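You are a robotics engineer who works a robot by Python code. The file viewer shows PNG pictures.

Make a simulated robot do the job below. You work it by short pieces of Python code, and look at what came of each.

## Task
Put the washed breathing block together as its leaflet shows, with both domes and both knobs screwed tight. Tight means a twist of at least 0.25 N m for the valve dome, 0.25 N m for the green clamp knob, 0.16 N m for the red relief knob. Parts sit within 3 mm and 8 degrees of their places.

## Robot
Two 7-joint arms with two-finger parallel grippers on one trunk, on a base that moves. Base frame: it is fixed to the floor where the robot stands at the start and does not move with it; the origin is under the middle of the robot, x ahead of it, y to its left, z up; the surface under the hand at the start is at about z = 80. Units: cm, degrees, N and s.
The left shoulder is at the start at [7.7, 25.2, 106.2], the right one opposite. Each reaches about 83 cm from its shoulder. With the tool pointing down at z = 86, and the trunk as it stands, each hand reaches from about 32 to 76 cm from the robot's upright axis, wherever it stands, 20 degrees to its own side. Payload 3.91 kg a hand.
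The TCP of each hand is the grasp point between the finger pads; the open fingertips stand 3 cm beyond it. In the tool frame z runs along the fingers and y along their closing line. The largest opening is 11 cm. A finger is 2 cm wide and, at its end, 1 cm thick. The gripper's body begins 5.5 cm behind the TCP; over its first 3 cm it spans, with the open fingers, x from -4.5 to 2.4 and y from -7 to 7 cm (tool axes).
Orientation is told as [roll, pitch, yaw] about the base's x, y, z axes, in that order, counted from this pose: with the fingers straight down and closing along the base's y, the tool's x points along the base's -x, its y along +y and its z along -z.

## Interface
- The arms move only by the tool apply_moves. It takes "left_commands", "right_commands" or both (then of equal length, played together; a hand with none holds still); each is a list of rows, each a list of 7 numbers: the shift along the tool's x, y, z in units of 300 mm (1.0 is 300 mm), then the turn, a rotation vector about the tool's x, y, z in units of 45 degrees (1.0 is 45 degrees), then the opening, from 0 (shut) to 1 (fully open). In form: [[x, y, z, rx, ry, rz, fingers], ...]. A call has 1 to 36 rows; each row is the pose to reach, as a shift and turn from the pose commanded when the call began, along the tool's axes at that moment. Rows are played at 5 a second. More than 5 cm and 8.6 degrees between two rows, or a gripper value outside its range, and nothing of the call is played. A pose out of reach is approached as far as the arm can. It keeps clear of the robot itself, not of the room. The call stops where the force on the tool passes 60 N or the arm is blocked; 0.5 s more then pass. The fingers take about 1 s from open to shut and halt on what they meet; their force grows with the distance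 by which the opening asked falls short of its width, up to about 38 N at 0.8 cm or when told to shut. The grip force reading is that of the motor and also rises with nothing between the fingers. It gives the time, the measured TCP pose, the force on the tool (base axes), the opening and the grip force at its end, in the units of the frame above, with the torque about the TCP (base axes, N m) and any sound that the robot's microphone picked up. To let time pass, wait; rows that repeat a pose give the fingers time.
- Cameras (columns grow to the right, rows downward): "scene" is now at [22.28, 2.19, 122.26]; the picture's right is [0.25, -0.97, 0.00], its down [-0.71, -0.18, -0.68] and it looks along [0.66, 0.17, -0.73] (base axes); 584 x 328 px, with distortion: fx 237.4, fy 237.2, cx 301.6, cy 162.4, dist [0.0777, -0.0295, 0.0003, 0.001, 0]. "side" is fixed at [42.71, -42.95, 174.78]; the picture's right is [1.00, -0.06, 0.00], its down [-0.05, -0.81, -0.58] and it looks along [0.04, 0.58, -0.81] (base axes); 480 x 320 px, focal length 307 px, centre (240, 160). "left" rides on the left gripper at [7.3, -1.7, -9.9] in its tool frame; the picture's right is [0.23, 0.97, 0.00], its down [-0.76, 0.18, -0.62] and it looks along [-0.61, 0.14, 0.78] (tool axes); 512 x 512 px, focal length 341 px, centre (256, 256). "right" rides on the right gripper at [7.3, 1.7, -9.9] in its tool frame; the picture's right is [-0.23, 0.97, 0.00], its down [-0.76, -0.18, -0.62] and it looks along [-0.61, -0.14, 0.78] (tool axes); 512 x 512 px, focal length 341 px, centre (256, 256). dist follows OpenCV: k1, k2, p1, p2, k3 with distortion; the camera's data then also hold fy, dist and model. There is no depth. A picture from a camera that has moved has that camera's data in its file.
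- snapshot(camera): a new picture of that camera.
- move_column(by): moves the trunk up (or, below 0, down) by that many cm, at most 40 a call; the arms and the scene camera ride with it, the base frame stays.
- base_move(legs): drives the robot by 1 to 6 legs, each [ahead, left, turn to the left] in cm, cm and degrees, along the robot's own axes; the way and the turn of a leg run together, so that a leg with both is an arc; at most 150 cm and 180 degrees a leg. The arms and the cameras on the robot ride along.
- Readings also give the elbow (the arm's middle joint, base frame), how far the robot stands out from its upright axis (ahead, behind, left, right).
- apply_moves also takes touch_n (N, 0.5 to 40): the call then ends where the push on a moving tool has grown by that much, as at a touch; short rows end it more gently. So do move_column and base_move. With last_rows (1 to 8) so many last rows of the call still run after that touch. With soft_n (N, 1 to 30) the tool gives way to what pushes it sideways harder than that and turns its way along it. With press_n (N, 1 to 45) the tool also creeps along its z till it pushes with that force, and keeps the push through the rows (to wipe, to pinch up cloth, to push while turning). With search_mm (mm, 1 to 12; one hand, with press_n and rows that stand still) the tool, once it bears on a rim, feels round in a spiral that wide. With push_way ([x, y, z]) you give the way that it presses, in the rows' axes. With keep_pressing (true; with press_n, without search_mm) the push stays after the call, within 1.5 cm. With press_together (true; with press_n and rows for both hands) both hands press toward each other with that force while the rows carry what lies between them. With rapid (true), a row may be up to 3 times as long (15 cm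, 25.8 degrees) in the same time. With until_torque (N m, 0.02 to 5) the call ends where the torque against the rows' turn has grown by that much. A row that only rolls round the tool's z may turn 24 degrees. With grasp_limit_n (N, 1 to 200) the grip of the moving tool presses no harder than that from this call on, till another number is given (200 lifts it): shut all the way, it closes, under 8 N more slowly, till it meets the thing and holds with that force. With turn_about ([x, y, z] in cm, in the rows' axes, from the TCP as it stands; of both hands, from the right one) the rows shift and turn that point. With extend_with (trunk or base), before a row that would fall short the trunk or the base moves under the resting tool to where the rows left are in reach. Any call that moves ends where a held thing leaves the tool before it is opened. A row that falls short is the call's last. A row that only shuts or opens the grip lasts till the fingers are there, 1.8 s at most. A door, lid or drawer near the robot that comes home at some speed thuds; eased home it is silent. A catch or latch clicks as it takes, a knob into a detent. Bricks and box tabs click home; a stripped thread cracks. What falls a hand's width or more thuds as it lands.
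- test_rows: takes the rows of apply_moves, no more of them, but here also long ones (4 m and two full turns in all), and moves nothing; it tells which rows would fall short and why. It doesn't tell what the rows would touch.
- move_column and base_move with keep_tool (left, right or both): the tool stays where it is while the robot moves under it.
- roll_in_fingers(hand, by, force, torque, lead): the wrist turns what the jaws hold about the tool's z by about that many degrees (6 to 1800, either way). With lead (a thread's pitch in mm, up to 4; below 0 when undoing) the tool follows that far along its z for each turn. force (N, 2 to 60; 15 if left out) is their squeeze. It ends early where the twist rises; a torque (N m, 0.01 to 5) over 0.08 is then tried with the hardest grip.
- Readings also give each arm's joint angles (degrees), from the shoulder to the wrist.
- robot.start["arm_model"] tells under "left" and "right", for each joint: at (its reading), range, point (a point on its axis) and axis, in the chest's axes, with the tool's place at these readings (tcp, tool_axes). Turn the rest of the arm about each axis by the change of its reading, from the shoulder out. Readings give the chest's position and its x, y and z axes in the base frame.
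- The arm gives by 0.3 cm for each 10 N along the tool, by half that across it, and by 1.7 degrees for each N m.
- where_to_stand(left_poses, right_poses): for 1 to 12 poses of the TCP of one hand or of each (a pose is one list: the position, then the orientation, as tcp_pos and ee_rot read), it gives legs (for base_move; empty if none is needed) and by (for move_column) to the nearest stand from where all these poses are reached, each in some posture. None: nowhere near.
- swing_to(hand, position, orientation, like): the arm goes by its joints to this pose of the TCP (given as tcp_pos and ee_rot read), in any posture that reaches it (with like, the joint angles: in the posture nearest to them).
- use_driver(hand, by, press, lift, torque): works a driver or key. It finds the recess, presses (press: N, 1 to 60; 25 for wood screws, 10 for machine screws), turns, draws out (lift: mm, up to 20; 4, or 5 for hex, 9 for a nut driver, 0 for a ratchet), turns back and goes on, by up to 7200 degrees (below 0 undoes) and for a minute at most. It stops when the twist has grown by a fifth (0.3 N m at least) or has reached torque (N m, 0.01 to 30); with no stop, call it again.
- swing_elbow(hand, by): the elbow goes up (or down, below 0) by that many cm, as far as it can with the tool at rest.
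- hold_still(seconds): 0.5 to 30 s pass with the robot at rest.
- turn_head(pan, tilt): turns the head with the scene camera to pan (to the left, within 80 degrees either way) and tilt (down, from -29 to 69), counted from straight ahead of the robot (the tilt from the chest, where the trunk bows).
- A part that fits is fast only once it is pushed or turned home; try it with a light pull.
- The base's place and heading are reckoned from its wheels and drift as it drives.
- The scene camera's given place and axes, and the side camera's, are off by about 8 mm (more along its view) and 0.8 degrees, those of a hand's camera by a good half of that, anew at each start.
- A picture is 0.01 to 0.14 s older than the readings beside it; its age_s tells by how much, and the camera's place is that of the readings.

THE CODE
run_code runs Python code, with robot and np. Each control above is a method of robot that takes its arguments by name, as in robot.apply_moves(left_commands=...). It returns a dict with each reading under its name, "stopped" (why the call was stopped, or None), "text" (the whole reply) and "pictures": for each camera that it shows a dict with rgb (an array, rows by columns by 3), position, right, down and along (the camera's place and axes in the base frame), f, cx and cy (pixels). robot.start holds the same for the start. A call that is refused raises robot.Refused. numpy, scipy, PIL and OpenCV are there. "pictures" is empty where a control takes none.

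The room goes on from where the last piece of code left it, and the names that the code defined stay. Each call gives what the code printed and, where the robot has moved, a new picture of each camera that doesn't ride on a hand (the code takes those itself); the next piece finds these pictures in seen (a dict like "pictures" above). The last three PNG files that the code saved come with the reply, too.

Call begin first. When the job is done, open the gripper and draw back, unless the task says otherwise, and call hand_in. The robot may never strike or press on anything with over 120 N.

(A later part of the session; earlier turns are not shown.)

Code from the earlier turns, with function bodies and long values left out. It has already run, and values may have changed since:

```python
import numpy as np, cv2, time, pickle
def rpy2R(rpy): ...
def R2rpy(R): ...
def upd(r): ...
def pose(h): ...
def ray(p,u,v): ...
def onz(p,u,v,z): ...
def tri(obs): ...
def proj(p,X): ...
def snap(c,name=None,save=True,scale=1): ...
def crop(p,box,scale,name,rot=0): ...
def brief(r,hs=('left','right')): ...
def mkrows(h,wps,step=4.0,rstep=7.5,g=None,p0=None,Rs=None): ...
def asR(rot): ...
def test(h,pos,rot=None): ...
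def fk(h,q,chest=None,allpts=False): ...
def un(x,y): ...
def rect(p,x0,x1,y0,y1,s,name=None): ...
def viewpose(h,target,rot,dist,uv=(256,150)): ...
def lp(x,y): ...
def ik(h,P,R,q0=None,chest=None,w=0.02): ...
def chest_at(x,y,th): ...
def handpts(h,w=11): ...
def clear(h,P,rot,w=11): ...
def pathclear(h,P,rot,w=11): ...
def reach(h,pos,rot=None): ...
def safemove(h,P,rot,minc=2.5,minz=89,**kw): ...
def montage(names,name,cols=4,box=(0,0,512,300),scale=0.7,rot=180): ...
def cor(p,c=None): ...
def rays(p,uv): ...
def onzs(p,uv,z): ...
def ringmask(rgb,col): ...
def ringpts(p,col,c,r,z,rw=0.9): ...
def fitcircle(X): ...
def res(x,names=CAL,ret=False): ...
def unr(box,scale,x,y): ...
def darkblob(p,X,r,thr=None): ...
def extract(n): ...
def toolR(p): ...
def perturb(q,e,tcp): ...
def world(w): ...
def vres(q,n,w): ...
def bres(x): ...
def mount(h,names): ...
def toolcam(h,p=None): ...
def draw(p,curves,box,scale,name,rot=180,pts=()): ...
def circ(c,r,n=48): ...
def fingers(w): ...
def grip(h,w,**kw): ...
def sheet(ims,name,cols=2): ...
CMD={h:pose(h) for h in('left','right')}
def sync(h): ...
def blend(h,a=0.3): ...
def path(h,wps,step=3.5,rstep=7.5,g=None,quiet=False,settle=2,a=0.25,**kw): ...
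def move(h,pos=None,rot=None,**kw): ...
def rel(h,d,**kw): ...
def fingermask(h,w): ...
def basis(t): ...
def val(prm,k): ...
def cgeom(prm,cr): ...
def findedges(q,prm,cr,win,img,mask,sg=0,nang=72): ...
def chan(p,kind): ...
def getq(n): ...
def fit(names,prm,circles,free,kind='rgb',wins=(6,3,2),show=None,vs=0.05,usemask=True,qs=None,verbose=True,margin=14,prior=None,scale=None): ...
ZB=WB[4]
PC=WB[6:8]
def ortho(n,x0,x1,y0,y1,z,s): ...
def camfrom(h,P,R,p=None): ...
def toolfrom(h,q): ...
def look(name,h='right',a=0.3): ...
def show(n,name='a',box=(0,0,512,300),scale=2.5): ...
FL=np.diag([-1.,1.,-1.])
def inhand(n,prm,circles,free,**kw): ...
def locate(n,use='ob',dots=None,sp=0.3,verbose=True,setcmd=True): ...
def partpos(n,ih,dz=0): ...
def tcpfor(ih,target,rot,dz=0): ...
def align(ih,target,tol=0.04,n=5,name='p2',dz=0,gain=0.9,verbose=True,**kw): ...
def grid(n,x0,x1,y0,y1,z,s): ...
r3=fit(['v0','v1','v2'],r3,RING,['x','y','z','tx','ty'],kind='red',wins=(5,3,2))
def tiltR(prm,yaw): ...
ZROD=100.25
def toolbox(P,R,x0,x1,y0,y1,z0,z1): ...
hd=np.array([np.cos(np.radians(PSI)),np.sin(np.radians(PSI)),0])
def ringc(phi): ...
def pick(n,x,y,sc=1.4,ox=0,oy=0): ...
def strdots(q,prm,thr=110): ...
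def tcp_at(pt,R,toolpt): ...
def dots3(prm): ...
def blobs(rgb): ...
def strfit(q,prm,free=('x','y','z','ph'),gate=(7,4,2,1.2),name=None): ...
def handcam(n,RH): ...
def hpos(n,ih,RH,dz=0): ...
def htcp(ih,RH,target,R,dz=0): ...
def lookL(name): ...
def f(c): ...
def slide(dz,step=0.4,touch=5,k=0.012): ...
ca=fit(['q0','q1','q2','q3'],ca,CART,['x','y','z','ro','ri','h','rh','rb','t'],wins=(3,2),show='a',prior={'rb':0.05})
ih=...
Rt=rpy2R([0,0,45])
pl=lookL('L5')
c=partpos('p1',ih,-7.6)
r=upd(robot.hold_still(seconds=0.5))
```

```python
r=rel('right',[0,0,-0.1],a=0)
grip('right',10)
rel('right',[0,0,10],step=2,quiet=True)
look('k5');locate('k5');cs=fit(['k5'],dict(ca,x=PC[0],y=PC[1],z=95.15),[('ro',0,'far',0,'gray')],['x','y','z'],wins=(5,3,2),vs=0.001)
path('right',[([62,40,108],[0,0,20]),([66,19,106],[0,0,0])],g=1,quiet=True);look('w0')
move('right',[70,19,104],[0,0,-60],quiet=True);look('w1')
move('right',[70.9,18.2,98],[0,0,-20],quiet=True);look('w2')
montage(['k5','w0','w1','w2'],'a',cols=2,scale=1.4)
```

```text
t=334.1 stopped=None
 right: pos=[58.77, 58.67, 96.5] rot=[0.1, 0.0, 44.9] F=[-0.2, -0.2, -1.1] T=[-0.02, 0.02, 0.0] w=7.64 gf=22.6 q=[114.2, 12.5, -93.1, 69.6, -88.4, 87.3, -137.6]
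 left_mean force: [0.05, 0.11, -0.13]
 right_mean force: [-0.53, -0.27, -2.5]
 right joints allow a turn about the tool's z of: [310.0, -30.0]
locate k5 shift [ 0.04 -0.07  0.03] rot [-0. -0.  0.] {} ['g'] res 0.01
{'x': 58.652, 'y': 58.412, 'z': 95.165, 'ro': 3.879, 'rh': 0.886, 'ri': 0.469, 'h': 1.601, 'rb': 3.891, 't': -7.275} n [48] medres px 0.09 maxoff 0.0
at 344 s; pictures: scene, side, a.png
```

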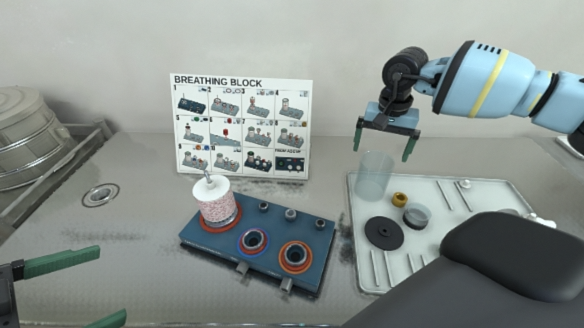

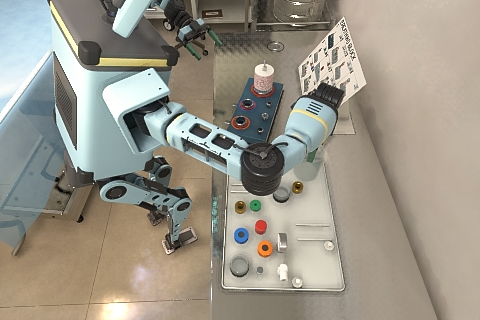

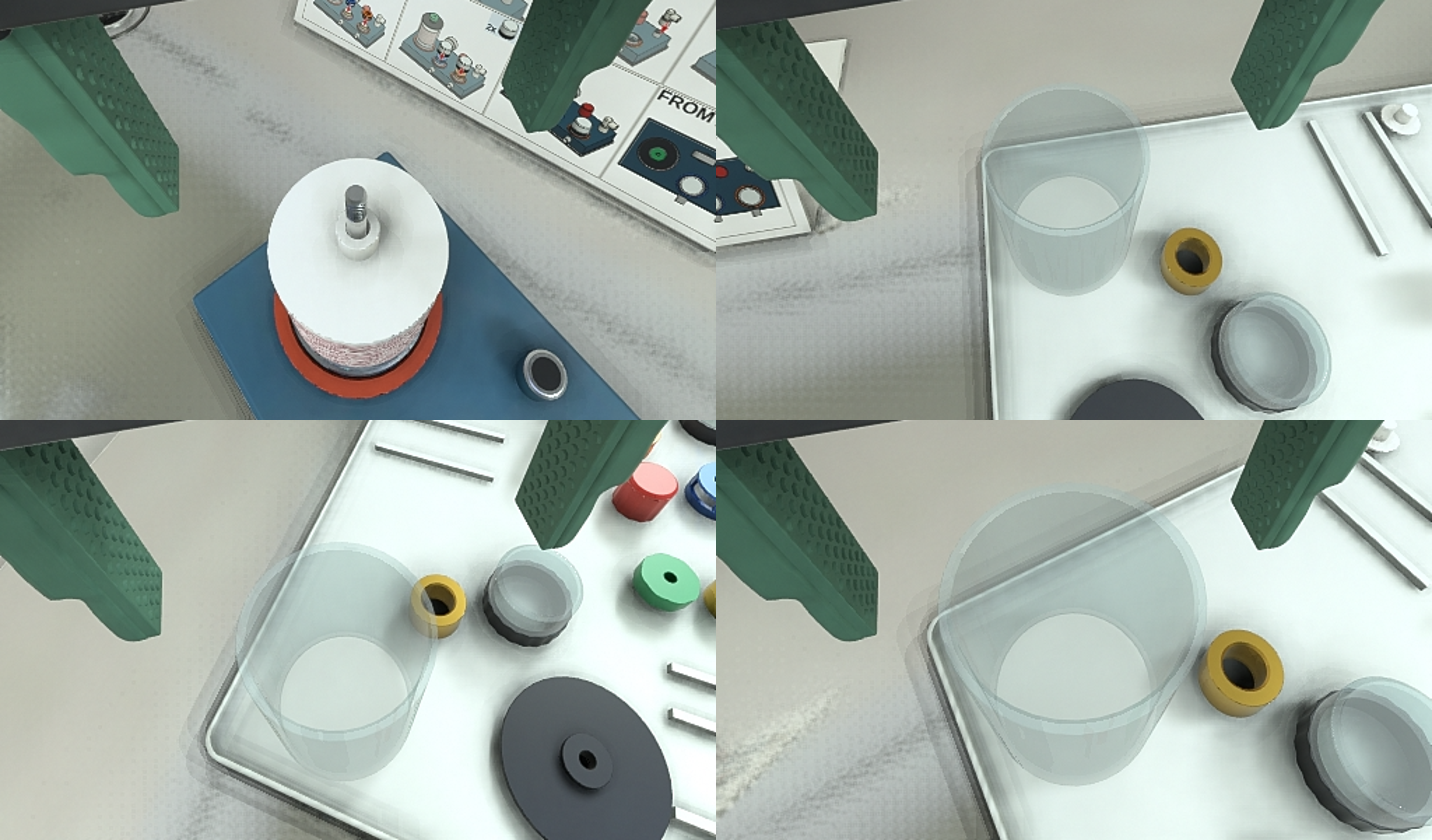

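```python
GL=[('ri',0,'far',1,'gray'),('ro',0,'near',-1,'gray'),('ri','t','far',-1,'gray'),('ro','t','near',1,'gray')]
gl=fit(['w0','w1','w2'],dict(x=70.95,y=18.2,z=92.3,ro=4.5,ri=4.12,t=-11.95),GL,['x','y','z','ro','ri','t'],wins=(4,2,1.5),show='a',scale=460)
draw(getq('w2'),[circ([gl['x'],gl['y'],gl['z']+dz],gl[k],60) for k in('ro','ri') for dz in(0,gl['t'])],(150,20,370,270),4.5,'b')
```

```text
{'x': 71.091, 'y': 18.09, 'z': 92.599, 'ro': 4.464, 'ri': 4.075, 't': -11.934} n [122, 112, 114] medres px 0.2 maxoff 0.06
at 344 s; pictures: a.png, b.png
```

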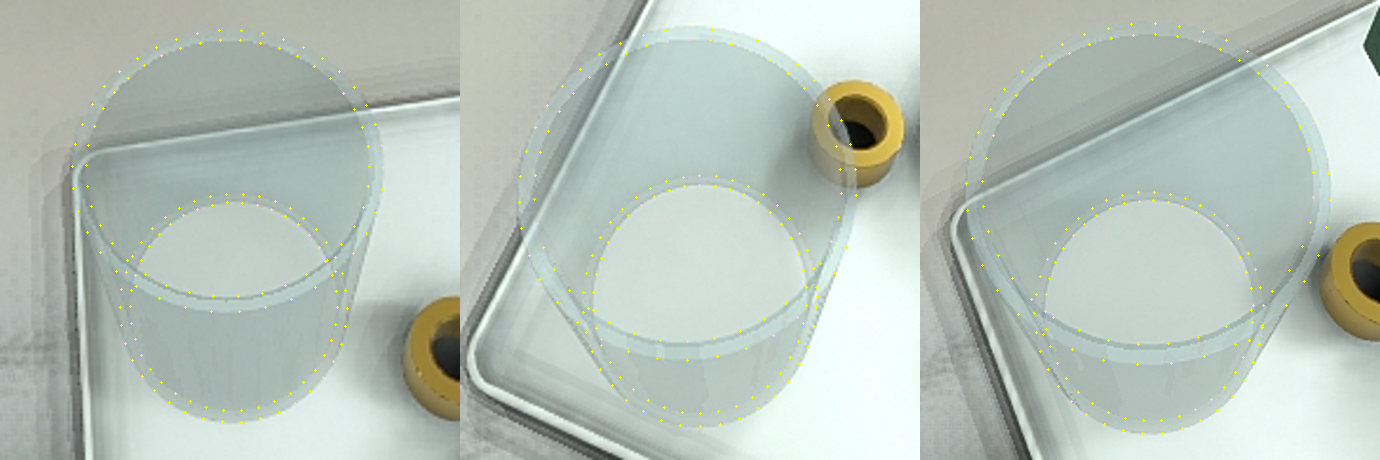

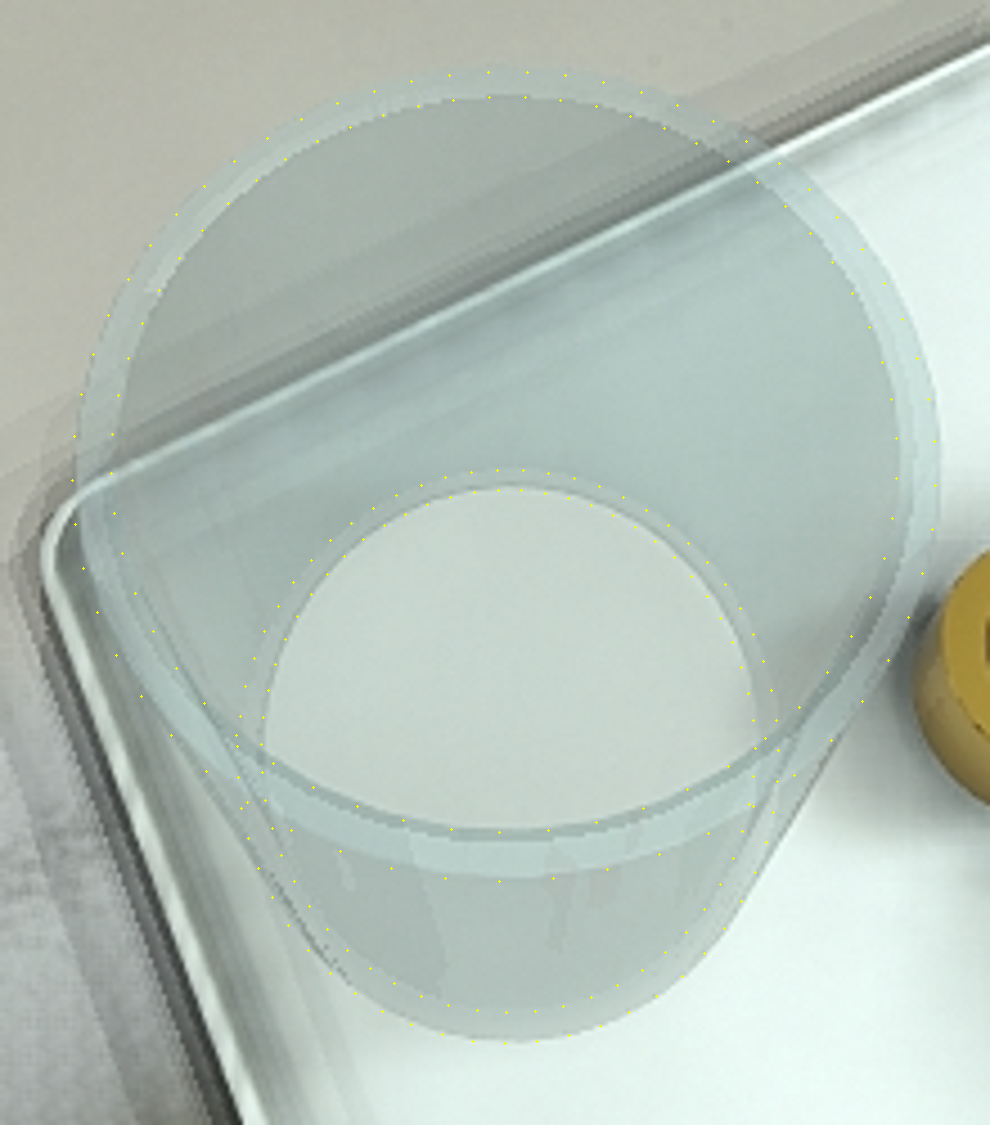

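```python
gl2=fit(['w2'],gl,GL,['x','y','z'],wins=(3,2),vs=0.001)
move('right',[gl2['x'],gl2['y'],92.8],[0,0,-20],step=0.6,touch_n=3,a=0)
look('g',a=0);ih=inhand('g',dict(gl,x=0,y=0,z=-0.2),GL,['x','y','z'],wins=(5,3,2))
P,R=CMD['right'];rel('right',R@FL@np.array([ih['x'],ih['y'],0]),quiet=True,a=0)
r=grip('right',0,grasp_limit_n=18);brief(r,('right',))
rel('right',[0,0,2],step=0.5)
rel('right',[0,0,12],step=2.5,quiet=True)
look('h1');ih=inhand('h1',dict(ih,x=0,y=0,tx=0,ty=0),GL,['x','y','z','tx','ty'],wins=(4,3,2),show='a')
Rt=rpy2R([0,0,45]);HG=12.15
path('right',[([68,22,113],[0,0,0]),([61,42,115],[0,0,30]),(tcpfor(ih,[*PC,ZROD+HG+1.5],Rt),Rt)],step=2.5)
move('right',tcpfor(ih,[*PC,95.2+HG+1.0],Rt),Rt,step=0.8,touch_n=3)
look('p1');locate('p1');print(partpos('p1',ih,-HG)-[*PC,95.2]);show('p1','b')
pl=lookL('L5');c=partpos('p1',ih,-HG)
draw(pl['best'],[circ(c,4.46),circ([*PC,95.2],3.88)],(280,130,410,240),9,'c')
```

```text
{'x': 71.093, 'y': 18.03, 'z': 92.589, 'ro': 4.464, 'ri': 4.075, 't': -11.934} n [116] medres px 0.24 maxoff 0.0
t=346.9 stopped=None
 right: pos=[71.16, 17.98, 92.72] rot=[0.1, 0.1, -20.0] F=[0.2, 0.8, -0.9] T=[0.0, 0.01, 0.01] w=11.0 gf=0.0 q=[109.5, 71.3, -94.2, 93.9, -91.6, 82.4, -106.8]
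 left_mean force: [-0.16, 0.0, 0.11]
 right_mean force: [0.03, -0.12, -0.25]
 right joints allow a turn about the tool's z of: [270.0, -60.0]
{'x': -0.044, 'y': 0.132, 'z': -0.243, 'ro': 4.464, 'ri': 4.075, 't': -11.934} n [98] medres px 0.32 maxoff 0.0
t=349.3 stopped=None
 right: pos=[71.07, 17.97, 92.65] rot=[0.1, 0.1, -20.0] F=[-1.2, -0.8, 1.1] T=[0.0, 0.04, 0.02] w=9.02 gf=14.7 q=[109.5, 71.1, -94.1, 93.9, -91.6, 82.4, -106.7]
 left_mean force: [-0.1, -0.07, 0.05]
 right_mean force: [-0.05, -0.02, 0.09]
 right joints allow a turn about the tool's z of: [270.0, -60.0]
t=350.7 stopped=None
 right: pos=[71.12, 18.08, 94.71] rot=[0.1, 0.1, -20.0] F=[-0.4, 0.1, -1.4] T=[-0.01, -0.01, 0.0] w=9.02 gf=15.3 q=[111.1, 71.5, -92.8, 94.5, -90.9, 85.3, -106.5]
 left_mean force: [0.03, 0.13, 0.31]
 right_mean force: [-0.07, -0.4, -1.11]
 right joints allow a turn about the tool's z of: [270.0, -60.0]
{'x': -0.003, 'y': -0.048, 'z': -0.235, 'ro': 4.464, 'ri': 4.075, 't': -11.934, 'tx': -0.001, 'ty': 0.001} n [96] medres px 0.25 maxoff 0.0
t=356.8 stopped=None
 right: pos=[58.54, 58.48, 114.14] rot=[-0.2, -0.1, 44.9] F=[0.1, -0.1, -1.0] T=[-0.01, 0.01, -0.03] w=9.02 gf=15.0 q=[125.2, 9.0, -85.8, 60.7, -81.4, 102.0, -141.5]
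 left_mean force: [-0.25, -0.12, 0.09]
 right_mean force: [0.22, 0.42, -1.27]
 right joints allow a turn about the tool's z of: [330.0, -30.0]
t=359.6 stopped=None
 right: pos=[58.62, 58.53, 108.47] rot=[-0.2, -0.1, 44.9] F=[0.3, -0.6, -1.1] T=[0.01, 0.02, -0.01] w=9.02 gf=14.8 q=[120.2, 10.8, -87.7, 65.2, -84.1, 97.2, -139.6]
 left_mean force: [-0.21, 0.24, -0.66]
 right_mean force: [-0.08, 0.16, -1.18]
 right joints allow a turn about the tool's z of: [310.0, -30.0]
locate p1 shift [-0.12 -0.03 -0.02] rot [-0.    0.   -0.01] {} ['g'] res 0.01
[-0.07 -0.02  0.94]
at 360 s; pictures: scene, side, a.png, b.png, c.png
```

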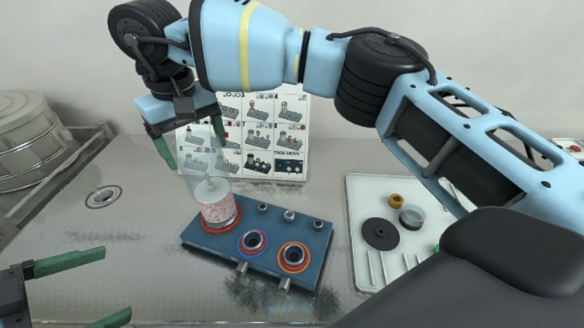

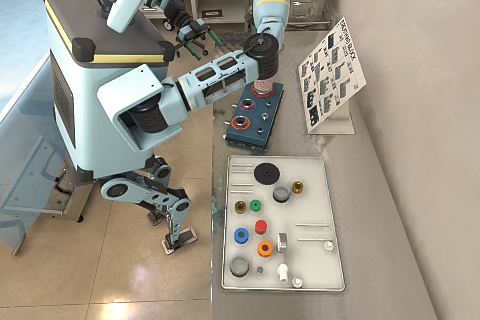

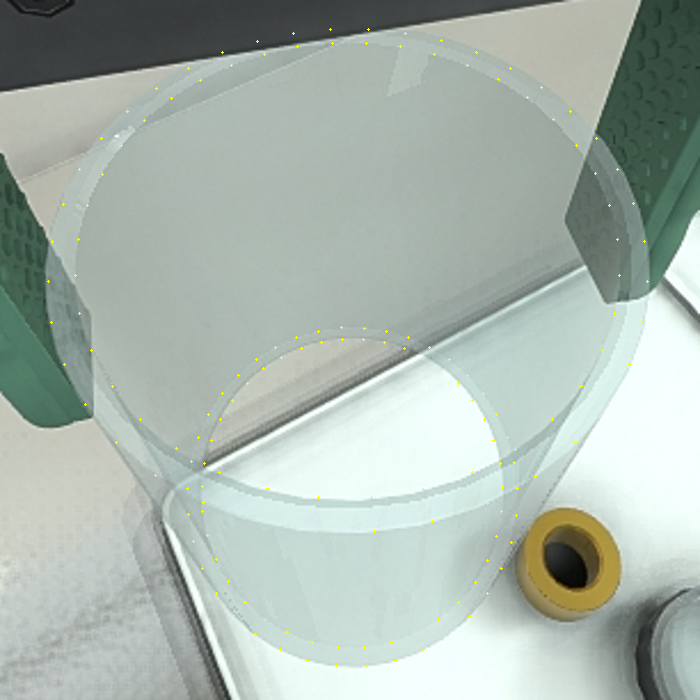

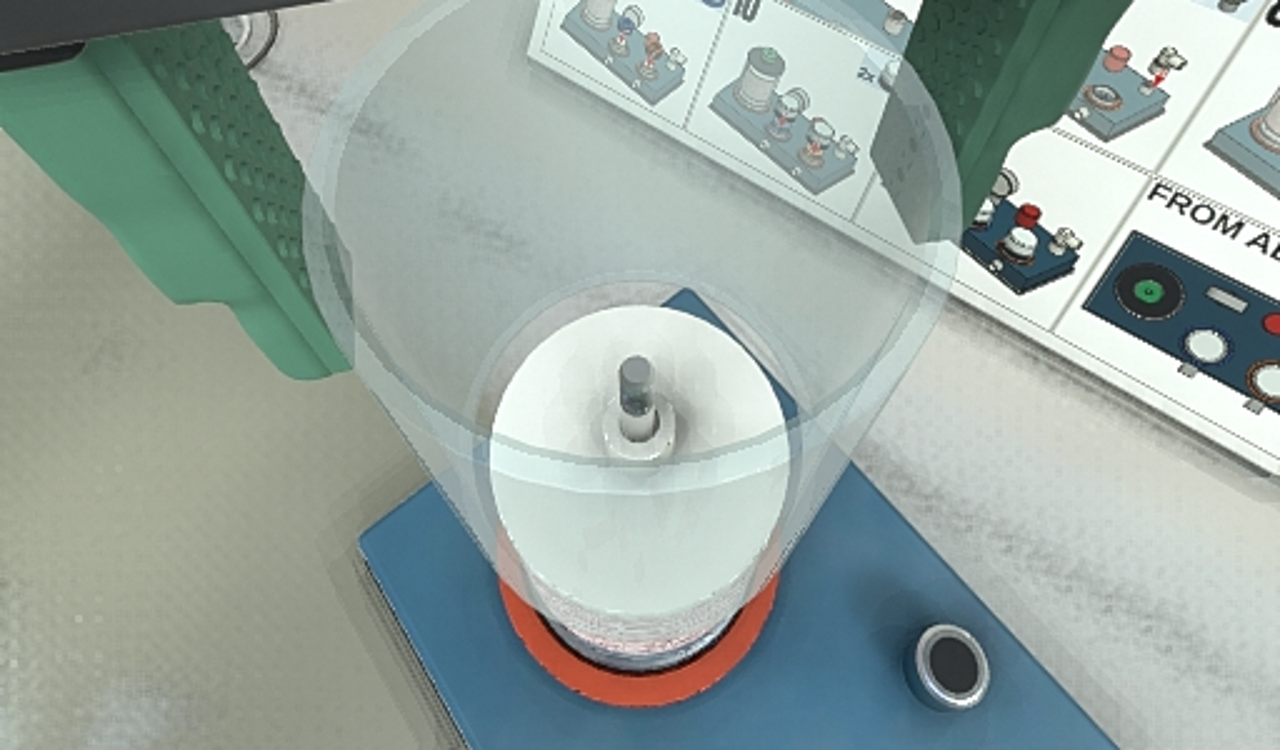

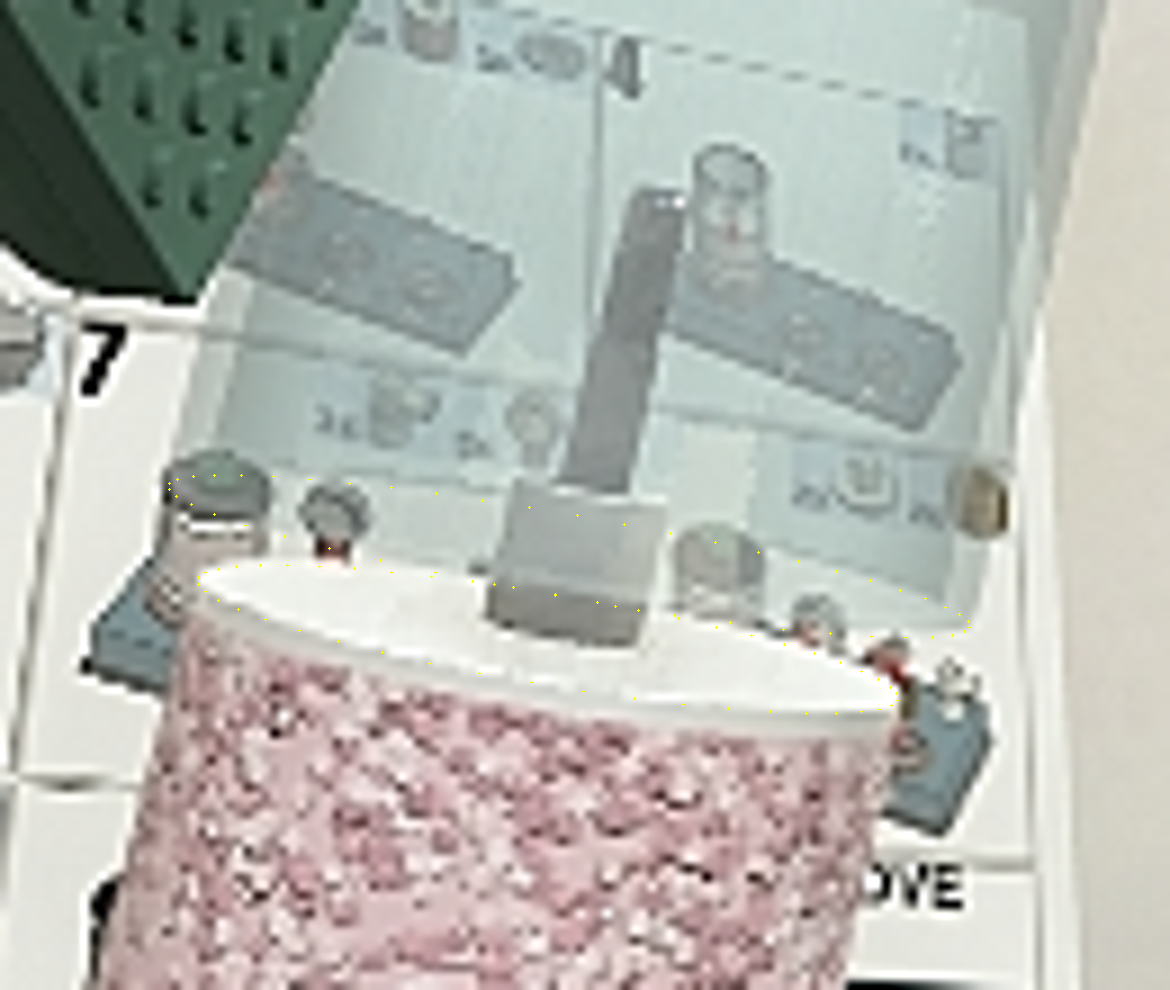

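```python
rel('right',[0.09,0.03,0],quiet=True,a=0)
r=slide(-2.5,step=0.2,touch=3)
if not r['stopped']: r=slide(-6.5,step=0.4,touch=4)
look('p1',a=0);locate('p1');e=partpos('p1',ih,-HG)-[*PC,0];print(e)
show('p1','a');lookL('L5');show('L5','b',box=(100,0,460,290),scale=3)
```

```text
t=363.7 stopped=None
 right: pos=[58.58, 58.57, 106.16] rot=[-0.2, -0.1, 44.9] F=[0.3, 0.3, -1.1] T=[0.01, -0.02, 0.01] w=9.02 gf=15.1 q=[118.0, 11.3, -88.6, 66.4, -85.4, 95.0, -139.2]
 left_mean force: [0.15, -0.07, 0.24]
 right_mean force: [-0.09, -0.05, -1.79]
 right joints allow a turn about the tool's z of: [310.0, -30.0]
t=367.9 stopped=None
 right: pos=[58.87, 58.62, 99.55] rot=[-0.2, -0.1, 44.9] F=[-0.6, 0.1, -1.4] T=[0.0, 0.0, -0.01] w=9.02 gf=14.7 q=[112.4, 11.9, -91.0, 67.6, -89.1, 89.5, -138.8]
 left_mean force: [-0.03, 0.24, 0.01]
 right_mean force: [-0.18, 0.12, -1.61]
 right joints allow a turn about the tool's z of: [310.0, -30.0]
locate p1 shift [ 0.15 -0.09  0.08] rot [-0.   -0.    0.01] {} ['g'] res 0.02
[ 0.18 -0.09 87.22]
at 368 s; pictures: scene, side, a.png, b.png
```

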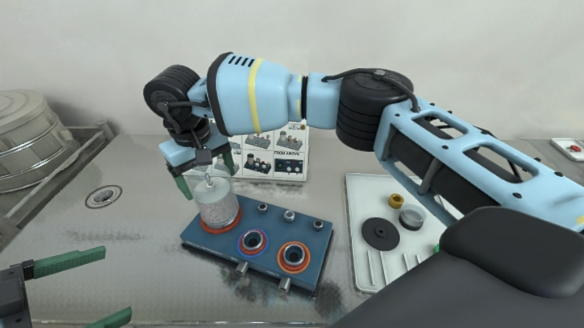

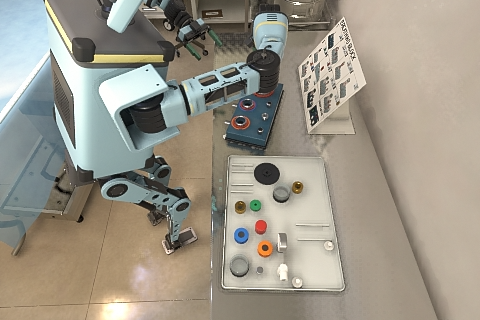

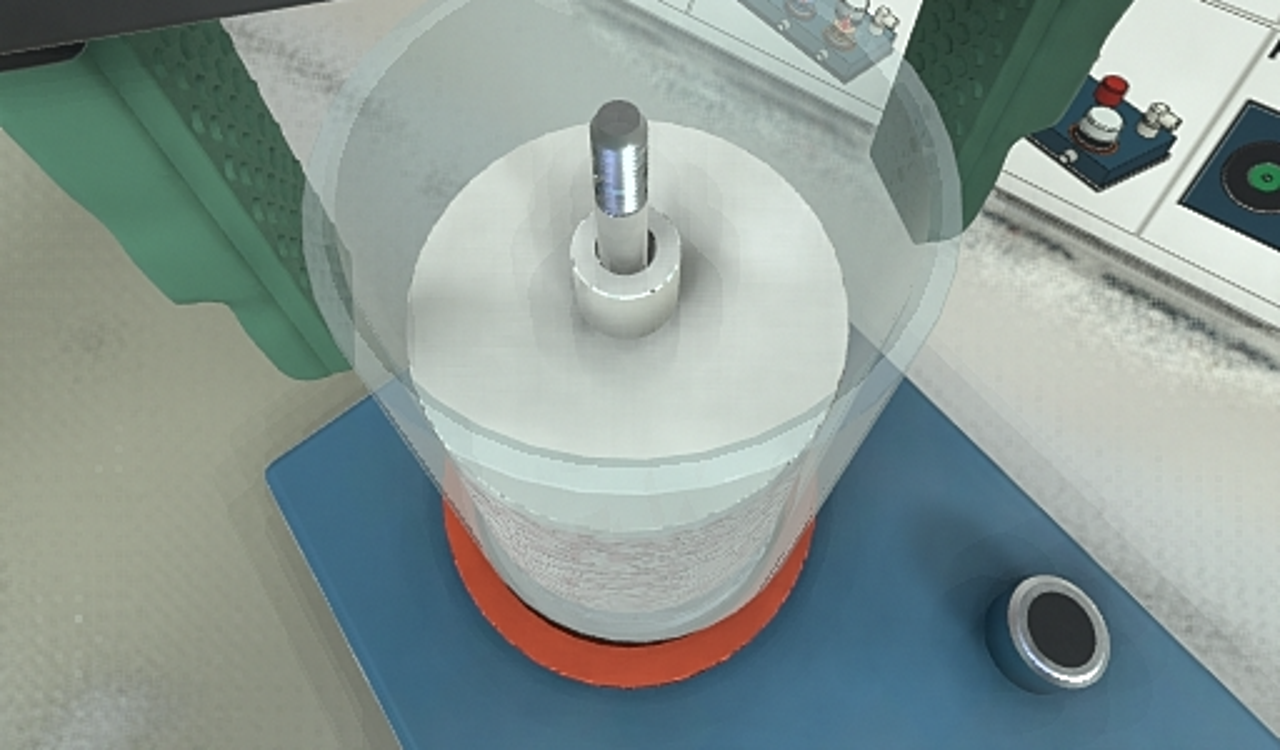

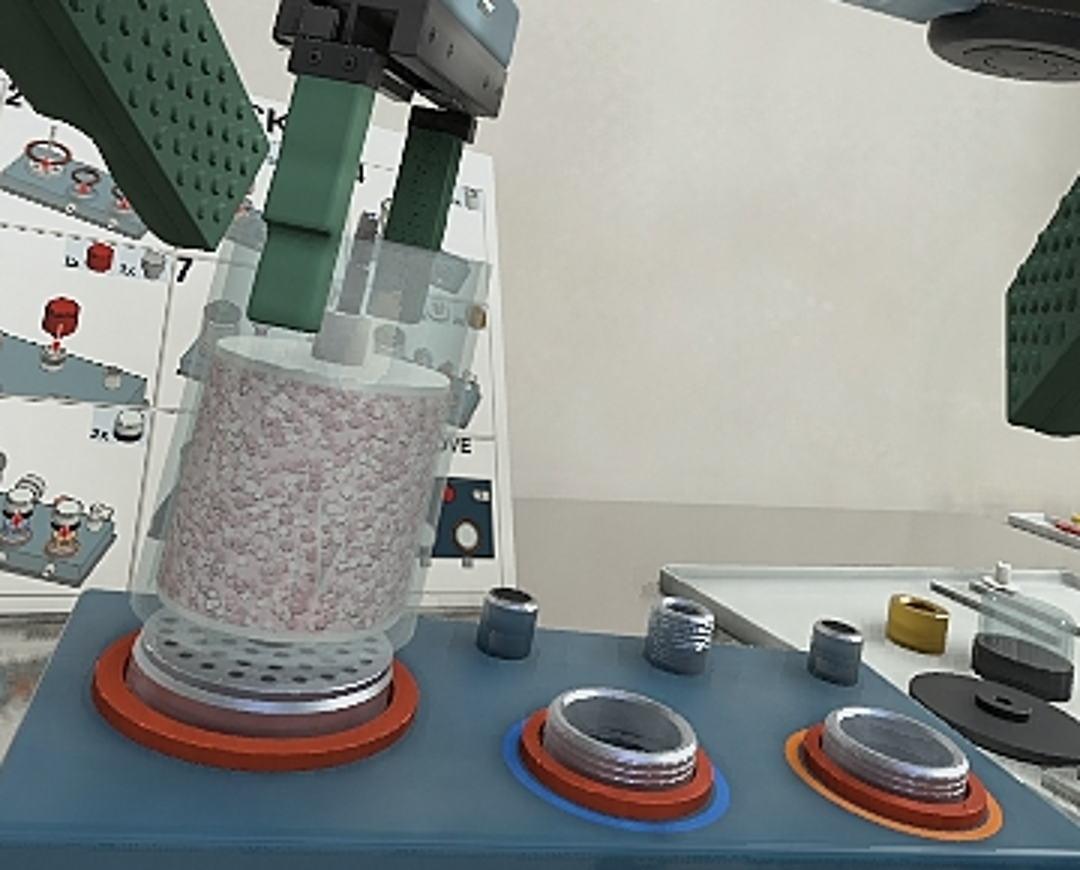

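```python
rel('right',[-0.16,0.1,-0.4],quiet=True,a=0,step=0.2)
look('p1',a=0);locate('p1');e=partpos('p1',ih,-HG)-[*PC,0];print(e)
if np.hypot(*e[:2])>0.06: rel('right',[-e[0]*.8,-e[1]*.8,0],quiet=True,a=0)
r=rel('right',[0,0,-1.9],step=0.1,touch_n=4,a=0)
look('p1',a=0);locate('p1');print(partpos('p1',ih,-HG)-[*PC,0])
lookL('L5');show('L5','b',box=(260,0,460,130),scale=5)
```

```text
locate p1 shift [-0.09  0.01 -0.03] rot [ 0.    0.   -0.01] {} ['g'] res 0.01
[-0.07  0.02 86.78]
t=374.1 stopped=stopped in row 20 (right hand): the force on the tool changed by as much as was asked; the commanded pose now lies on the row's line, as far along as the tool got
 right: pos=[58.61, 58.71, 97.68] rot=[-0.2, 0.0, 44.9] F=[0.8, -0.4, 0.1] T=[-0.02, 0.03, 0.01] w=9.02 gf=15.2 q=[110.7, 11.7, -91.8, 67.7, -90.1, 87.9, -138.5]
 right joints allow a turn about the tool's z of: [310.0, -30.0]
 stopped in row 20 (right hand): the force on the tool changed by as much as was asked; the commanded pose now lies on the row's line, as far along as the tool got
locate p1 shift [-0.17 -0.17 -0.01] rot [-0.    0.   -0.02] {} ['g'] res 0.01
[-0.09  0.03 85.29]
at 374 s; pictures: scene, side, b.png
```

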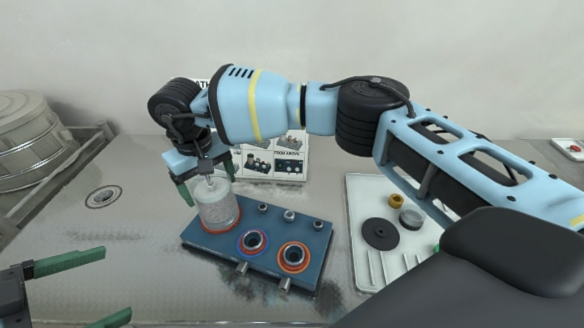

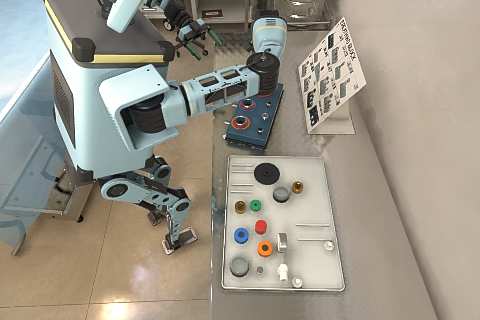

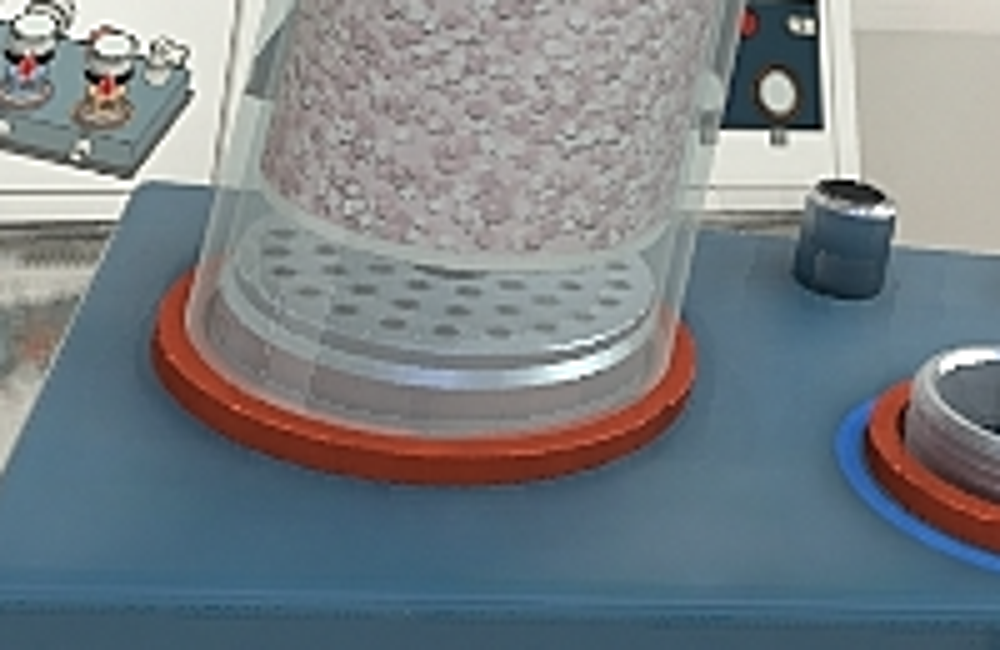

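```python
rel('right',[0.03,-0.01,-0.03],quiet=True,a=0)
grip('right',10.8)
rel('right',[0,0,10],step=2,quiet=True)
look('k6');locate('k6');fit(['k6'],dict(gl,x=PC[0],y=PC[1],z=97.45),GL[:2],['x','y','z'],wins=(4,2),vs=0.001)
path('right',[([58,38,106],[0,0,20]),([56,20,97],[0,0,0])],g=5/11,quiet=True);look('w0')
move('right',[56,19,93],[0,0,-60],quiet=True);look('w1')
move('right',[54,20,89],[0,-35,-35],quiet=True);look('w2')
montage(['k6','w0','w1','w2'],'a',cols=2,scale=1.4)
```

```text
locate k6 shift [ 0.04  0.05 -0.  ] rot [ 0. -0.  0.] {} ['g'] res 0.01
{'x': 58.483, 'y': 58.456, 'z': 97.433, 'ro': 4.464, 'ri': 4.075, 't': -11.934} n [47] medres px 0.24 maxoff 0.0
at 384 s; pictures: scene, side, a.png
```

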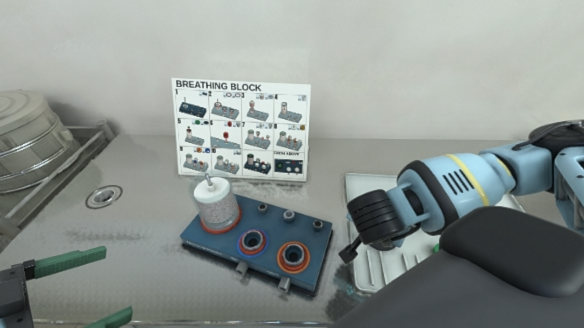

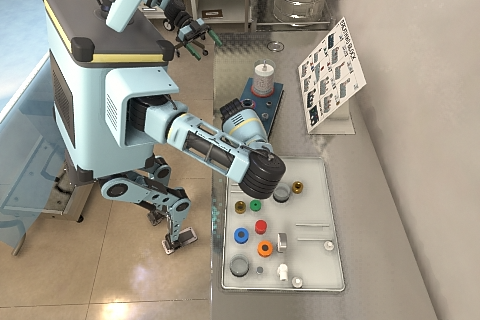

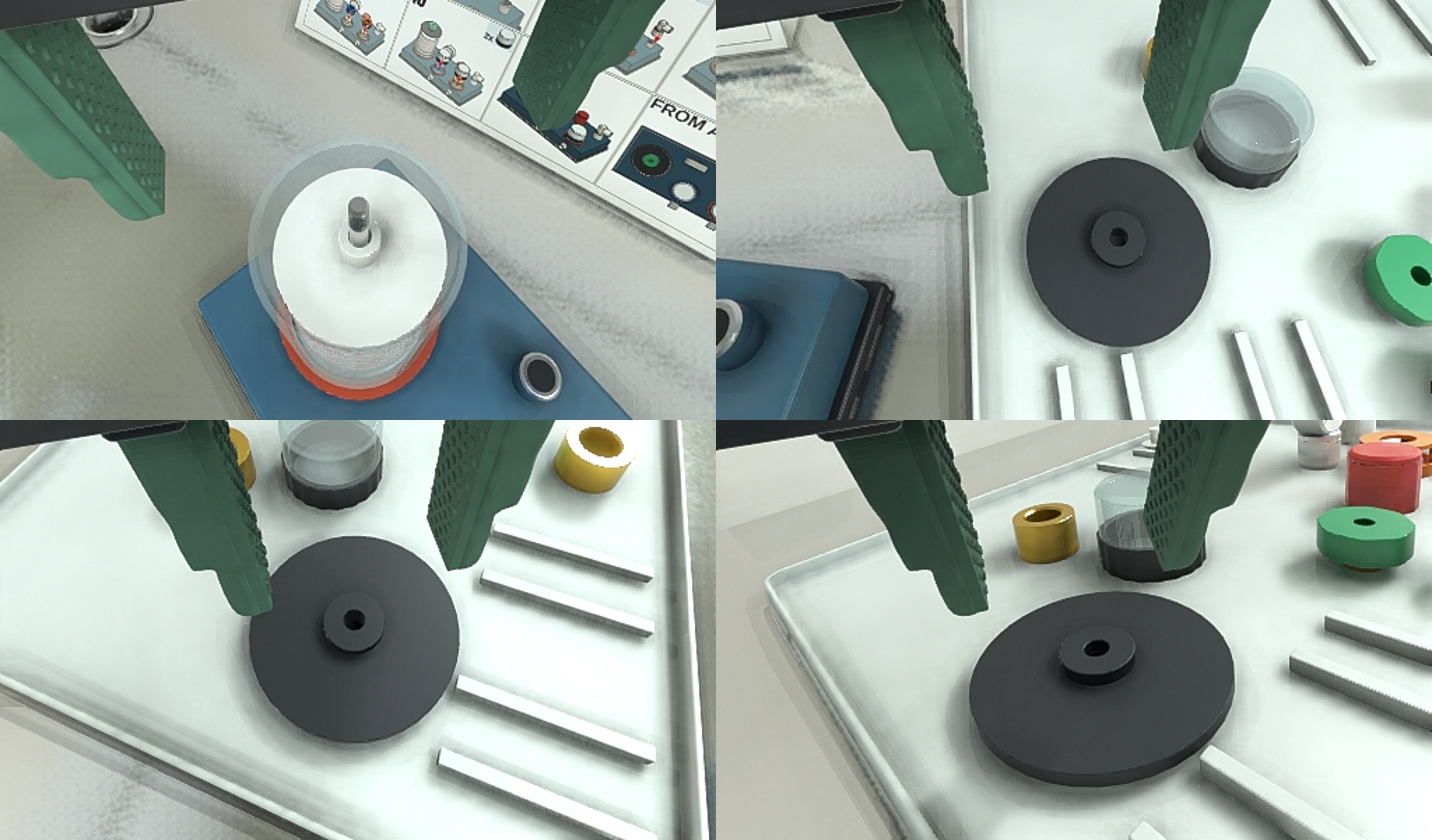

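```python
LID=[('ro',0,'far',1,'gray'),('ro','t','near',1,'gray'),('ri','h','all',1,'gray'),('rh','h','near',-1,'gray')]
ld=fit(['w0','w1','w2'],dict(x=56.58,y=17.39,z=81.02,ro=4.8,t=-0.5,ri=0.47,rh=1.45,h=0.65),LID[:2],['x','y','z','ro','t'],wins=(6,3,2))
ld=fit(['w0','w1','w2'],ld,LID,['x','y','z','ro','t','ri','rh','h'],wins=(3,2),show='a')
yw=[0,0,-10]
move('right',[ld['x'],ld['y']+0.5,90],yw,quiet=True)
move('right',[ld['x'],ld['y'],86],yw,step=1,quiet=True)
look('g');l2=fit(['g'],ld,LID,['x','y','z'],wins=(6,3,2),vs=0.001)
move('right',[l2['x'],l2['y'],l2['z']+3.12],yw,step=0.25,touch_n=3,a=0)
look('g',a=0);ih=inhand('g',dict(ld,x=0,y=0,z=-3.12),LID,['x','y','z'],wins=(5,3,2));show('g','b')
```

```text
{'x': 56.459, 'y': 17.467, 'z': 81.437, 'ro': 4.71, 't': -0.625, 'ri': 0.47, 'rh': 1.45, 'h': 0.65} n [68, 61, 55] medres px 0.13 maxoff 0.02
{'x': 56.453, 'y': 17.472, 'z': 81.434, 'ro': 4.719, 't': -0.385, 'ri': 0.473, 'rh': 1.376, 'h': 0.547} n [171, 164, 173] medres px 0.13 maxoff 0.03
{'x': 56.455, 'y': 17.483, 'z': 81.258, 'ro': 4.719, 't': -0.385, 'ri': 0.473, 'rh': 1.376, 'h': 0.547} n [151] medres px 0.22 maxoff 0.0
t=389.6 stopped=None
 right: pos=[56.43, 17.41, 84.3] rot=[-0.2, 0.0, -10.0] F=[-0.2, -0.4, -0.7] T=[-0.01, 0.01, 0.01] w=4.98 gf=0.0 q=[90.4, 80.1, -96.2, 120.9, -107.8, 69.3, -95.4]
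 left_mean force: [-0.41, 0.45, -0.01]
 right_mean force: [-0.48, -0.03, -0.15]
 right joints allow a turn about the tool's z of: [260.0, -70.0]
{'x': -0.011, 'y': 0.03, 'z': -3.072, 'ro': 4.719, 't': -0.385, 'ri': 0.473, 'rh': 1.376, 'h': 0.547} n [151] medres px 0.19 maxoff 0.0
at 390 s; pictures: scene, side, a.png, b.png
```

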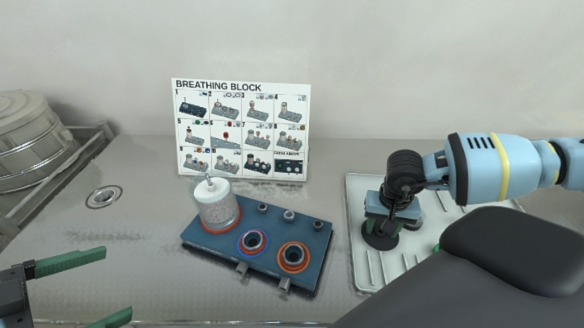

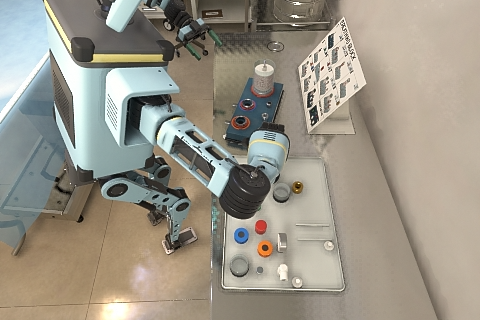

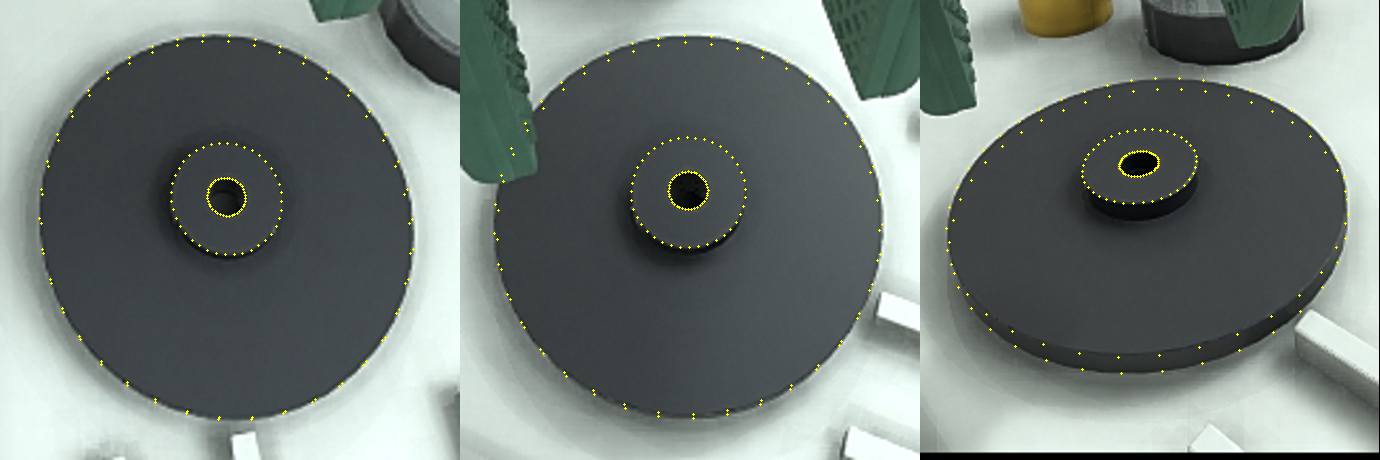

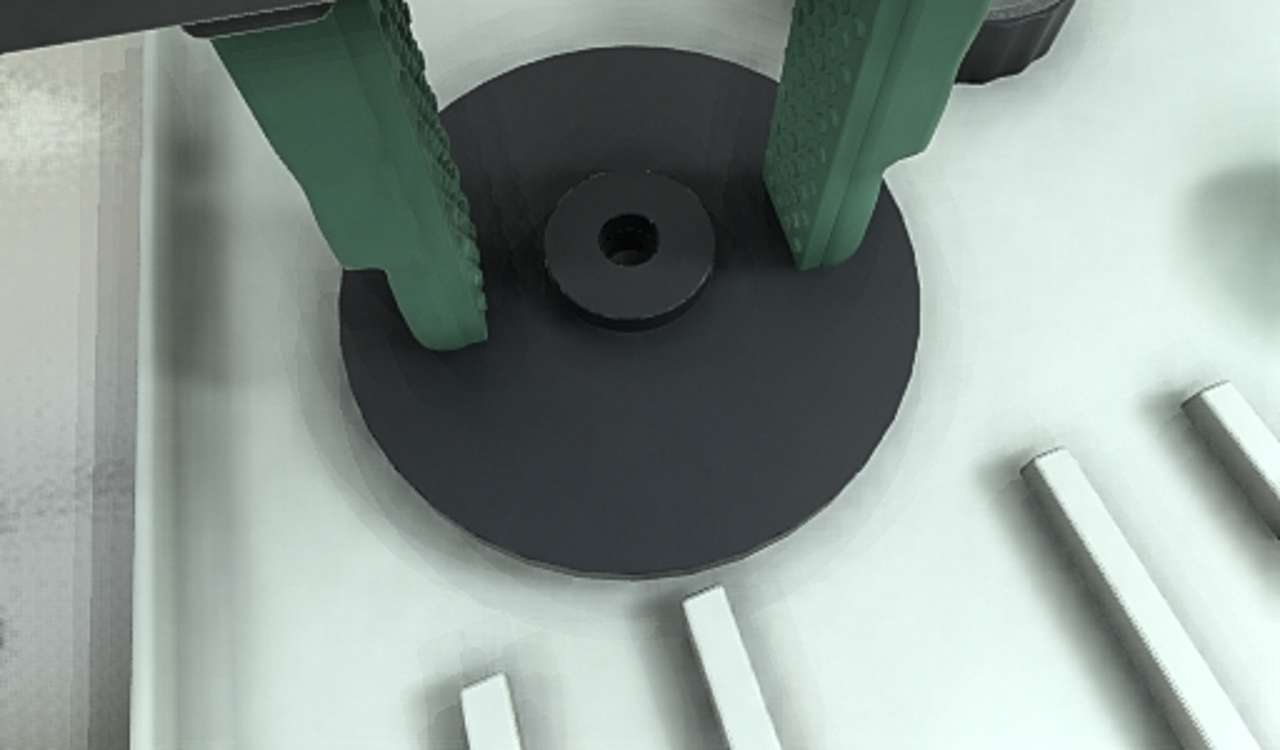

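```python
r=grip('right',0,grasp_limit_n=25);brief(r,('right',))
rel('right',[0,0,2],step=0.4)
rel('right',[2,2,10],step=2,quiet=True)
look('h1');ih=inhand('h1',dict(ih,tx=0,ty=0),LID,['x','y','z','tx','ty'],wins=(4,3,2),show='a')
Rt=rpy2R([0,0,45])
path('right',[([60,30,106],[0,0,10]),([59,48,108],[0,0,35]),(tcpfor(ih,[*PC,ZROD+3.5],Rt),Rt)],step=2.5)
PCT=PC+np.array([0.04,0.03])
move('right',tcpfor(ih,[*PCT,ZROD+1.6],Rt),Rt,step=0.6,touch_n=3)
look('p1');locate('p1');print(partpos('p1',ih)-[*PC,ZROD]);show('p1','b')
pl=lookL('L5');c=partpos('p1',ih)
draw(pl['best'],[circ(c,4.72),circ([*PC,ZROD],0.39,24),np.array([[*PC,92],[*PC,103]])],(275,165,400,260),9,'c')
```

```text
t=391.0 stopped=None
 right: pos=[56.43, 17.4, 84.3] rot=[-0.1, 0.0, -10.0] F=[-0.6, 0.4, 0.7] T=[0.01, -0.02, -0.02] w=2.7 gf=22.2 q=[90.4, 80.1, -96.2, 120.9, -107.8, 69.3, -95.4]
 left_mean force: [0.06, 0.02, 0.09]
 right_mean force: [-0.08, -0.07, -0.17]
 right joints allow a turn about the tool's z of: [260.0, -70.0]
t=392.5 stopped=None
 right: pos=[56.54, 17.41, 86.39] rot=[-0.1, 0.0, -10.0] F=[1.2, 0.4, -0.6] T=[-0.02, -0.02, -0.01] w=2.7 gf=21.5 q=[91.9, 81.5, -94.4, 122.6, -105.7, 72.0, -96.0]
 left_mean force: [0.18, -0.21, 0.08]
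 right_mean force: [0.04, -0.26, -0.92]
 right joints allow a turn about the tool's z of: [260.0, -70.0]
{'x': -0.003, 'y': -0.028, 'z': -3.07, 'ro': 4.719, 't': -0.385, 'ri': 0.473, 'rh': 1.376, 'h': 0.547, 'tx': 0.001, 'ty': 0.005} n [111] medres px 0.29 maxoff 0.0
t=398.7 stopped=None
 right: pos=[58.59, 58.38, 106.72] rot=[0.0, 0.0, 44.8] F=[0.5, 0.0, -1.3] T=[-0.02, 0.01, 0.03] w=2.7 gf=22.3 q=[116.7, 11.4, -85.0, 66.7, -87.8, 97.5, -138.8]
 left_mean force: [-0.07, -0.01, 0.29]
 right_mean force: [-0.13, 0.38, -1.09]
 right joints allow a turn about the tool's z of: [310.0, -30.0]
t=400.1 stopped=None
 right: pos=[58.64, 58.57, 104.88] rot=[0.1, 0.0, 45.3] F=[0.2, 0.9, -0.2] T=[-0.01, 0.01, 0.03] w=2.7 gf=22.4 q=[115.2, 11.5, -85.7, 66.9, -88.8, 95.9, -139.3]
 left_mean force: [0.29, 0.43, -0.33]
 right_mean force: [0.26, -0.01, -0.54]
 right joints allow a turn about the tool's z of: [310.0, -30.0]
locate p1 shift [-0.03 -0.11  0.02] rot [-0.  0. -0.] {} ['g'] res 0.01
[ 0.02 -0.05  1.62]
at 400 s; pictures: scene, side, a.png, b.png, c.png
```

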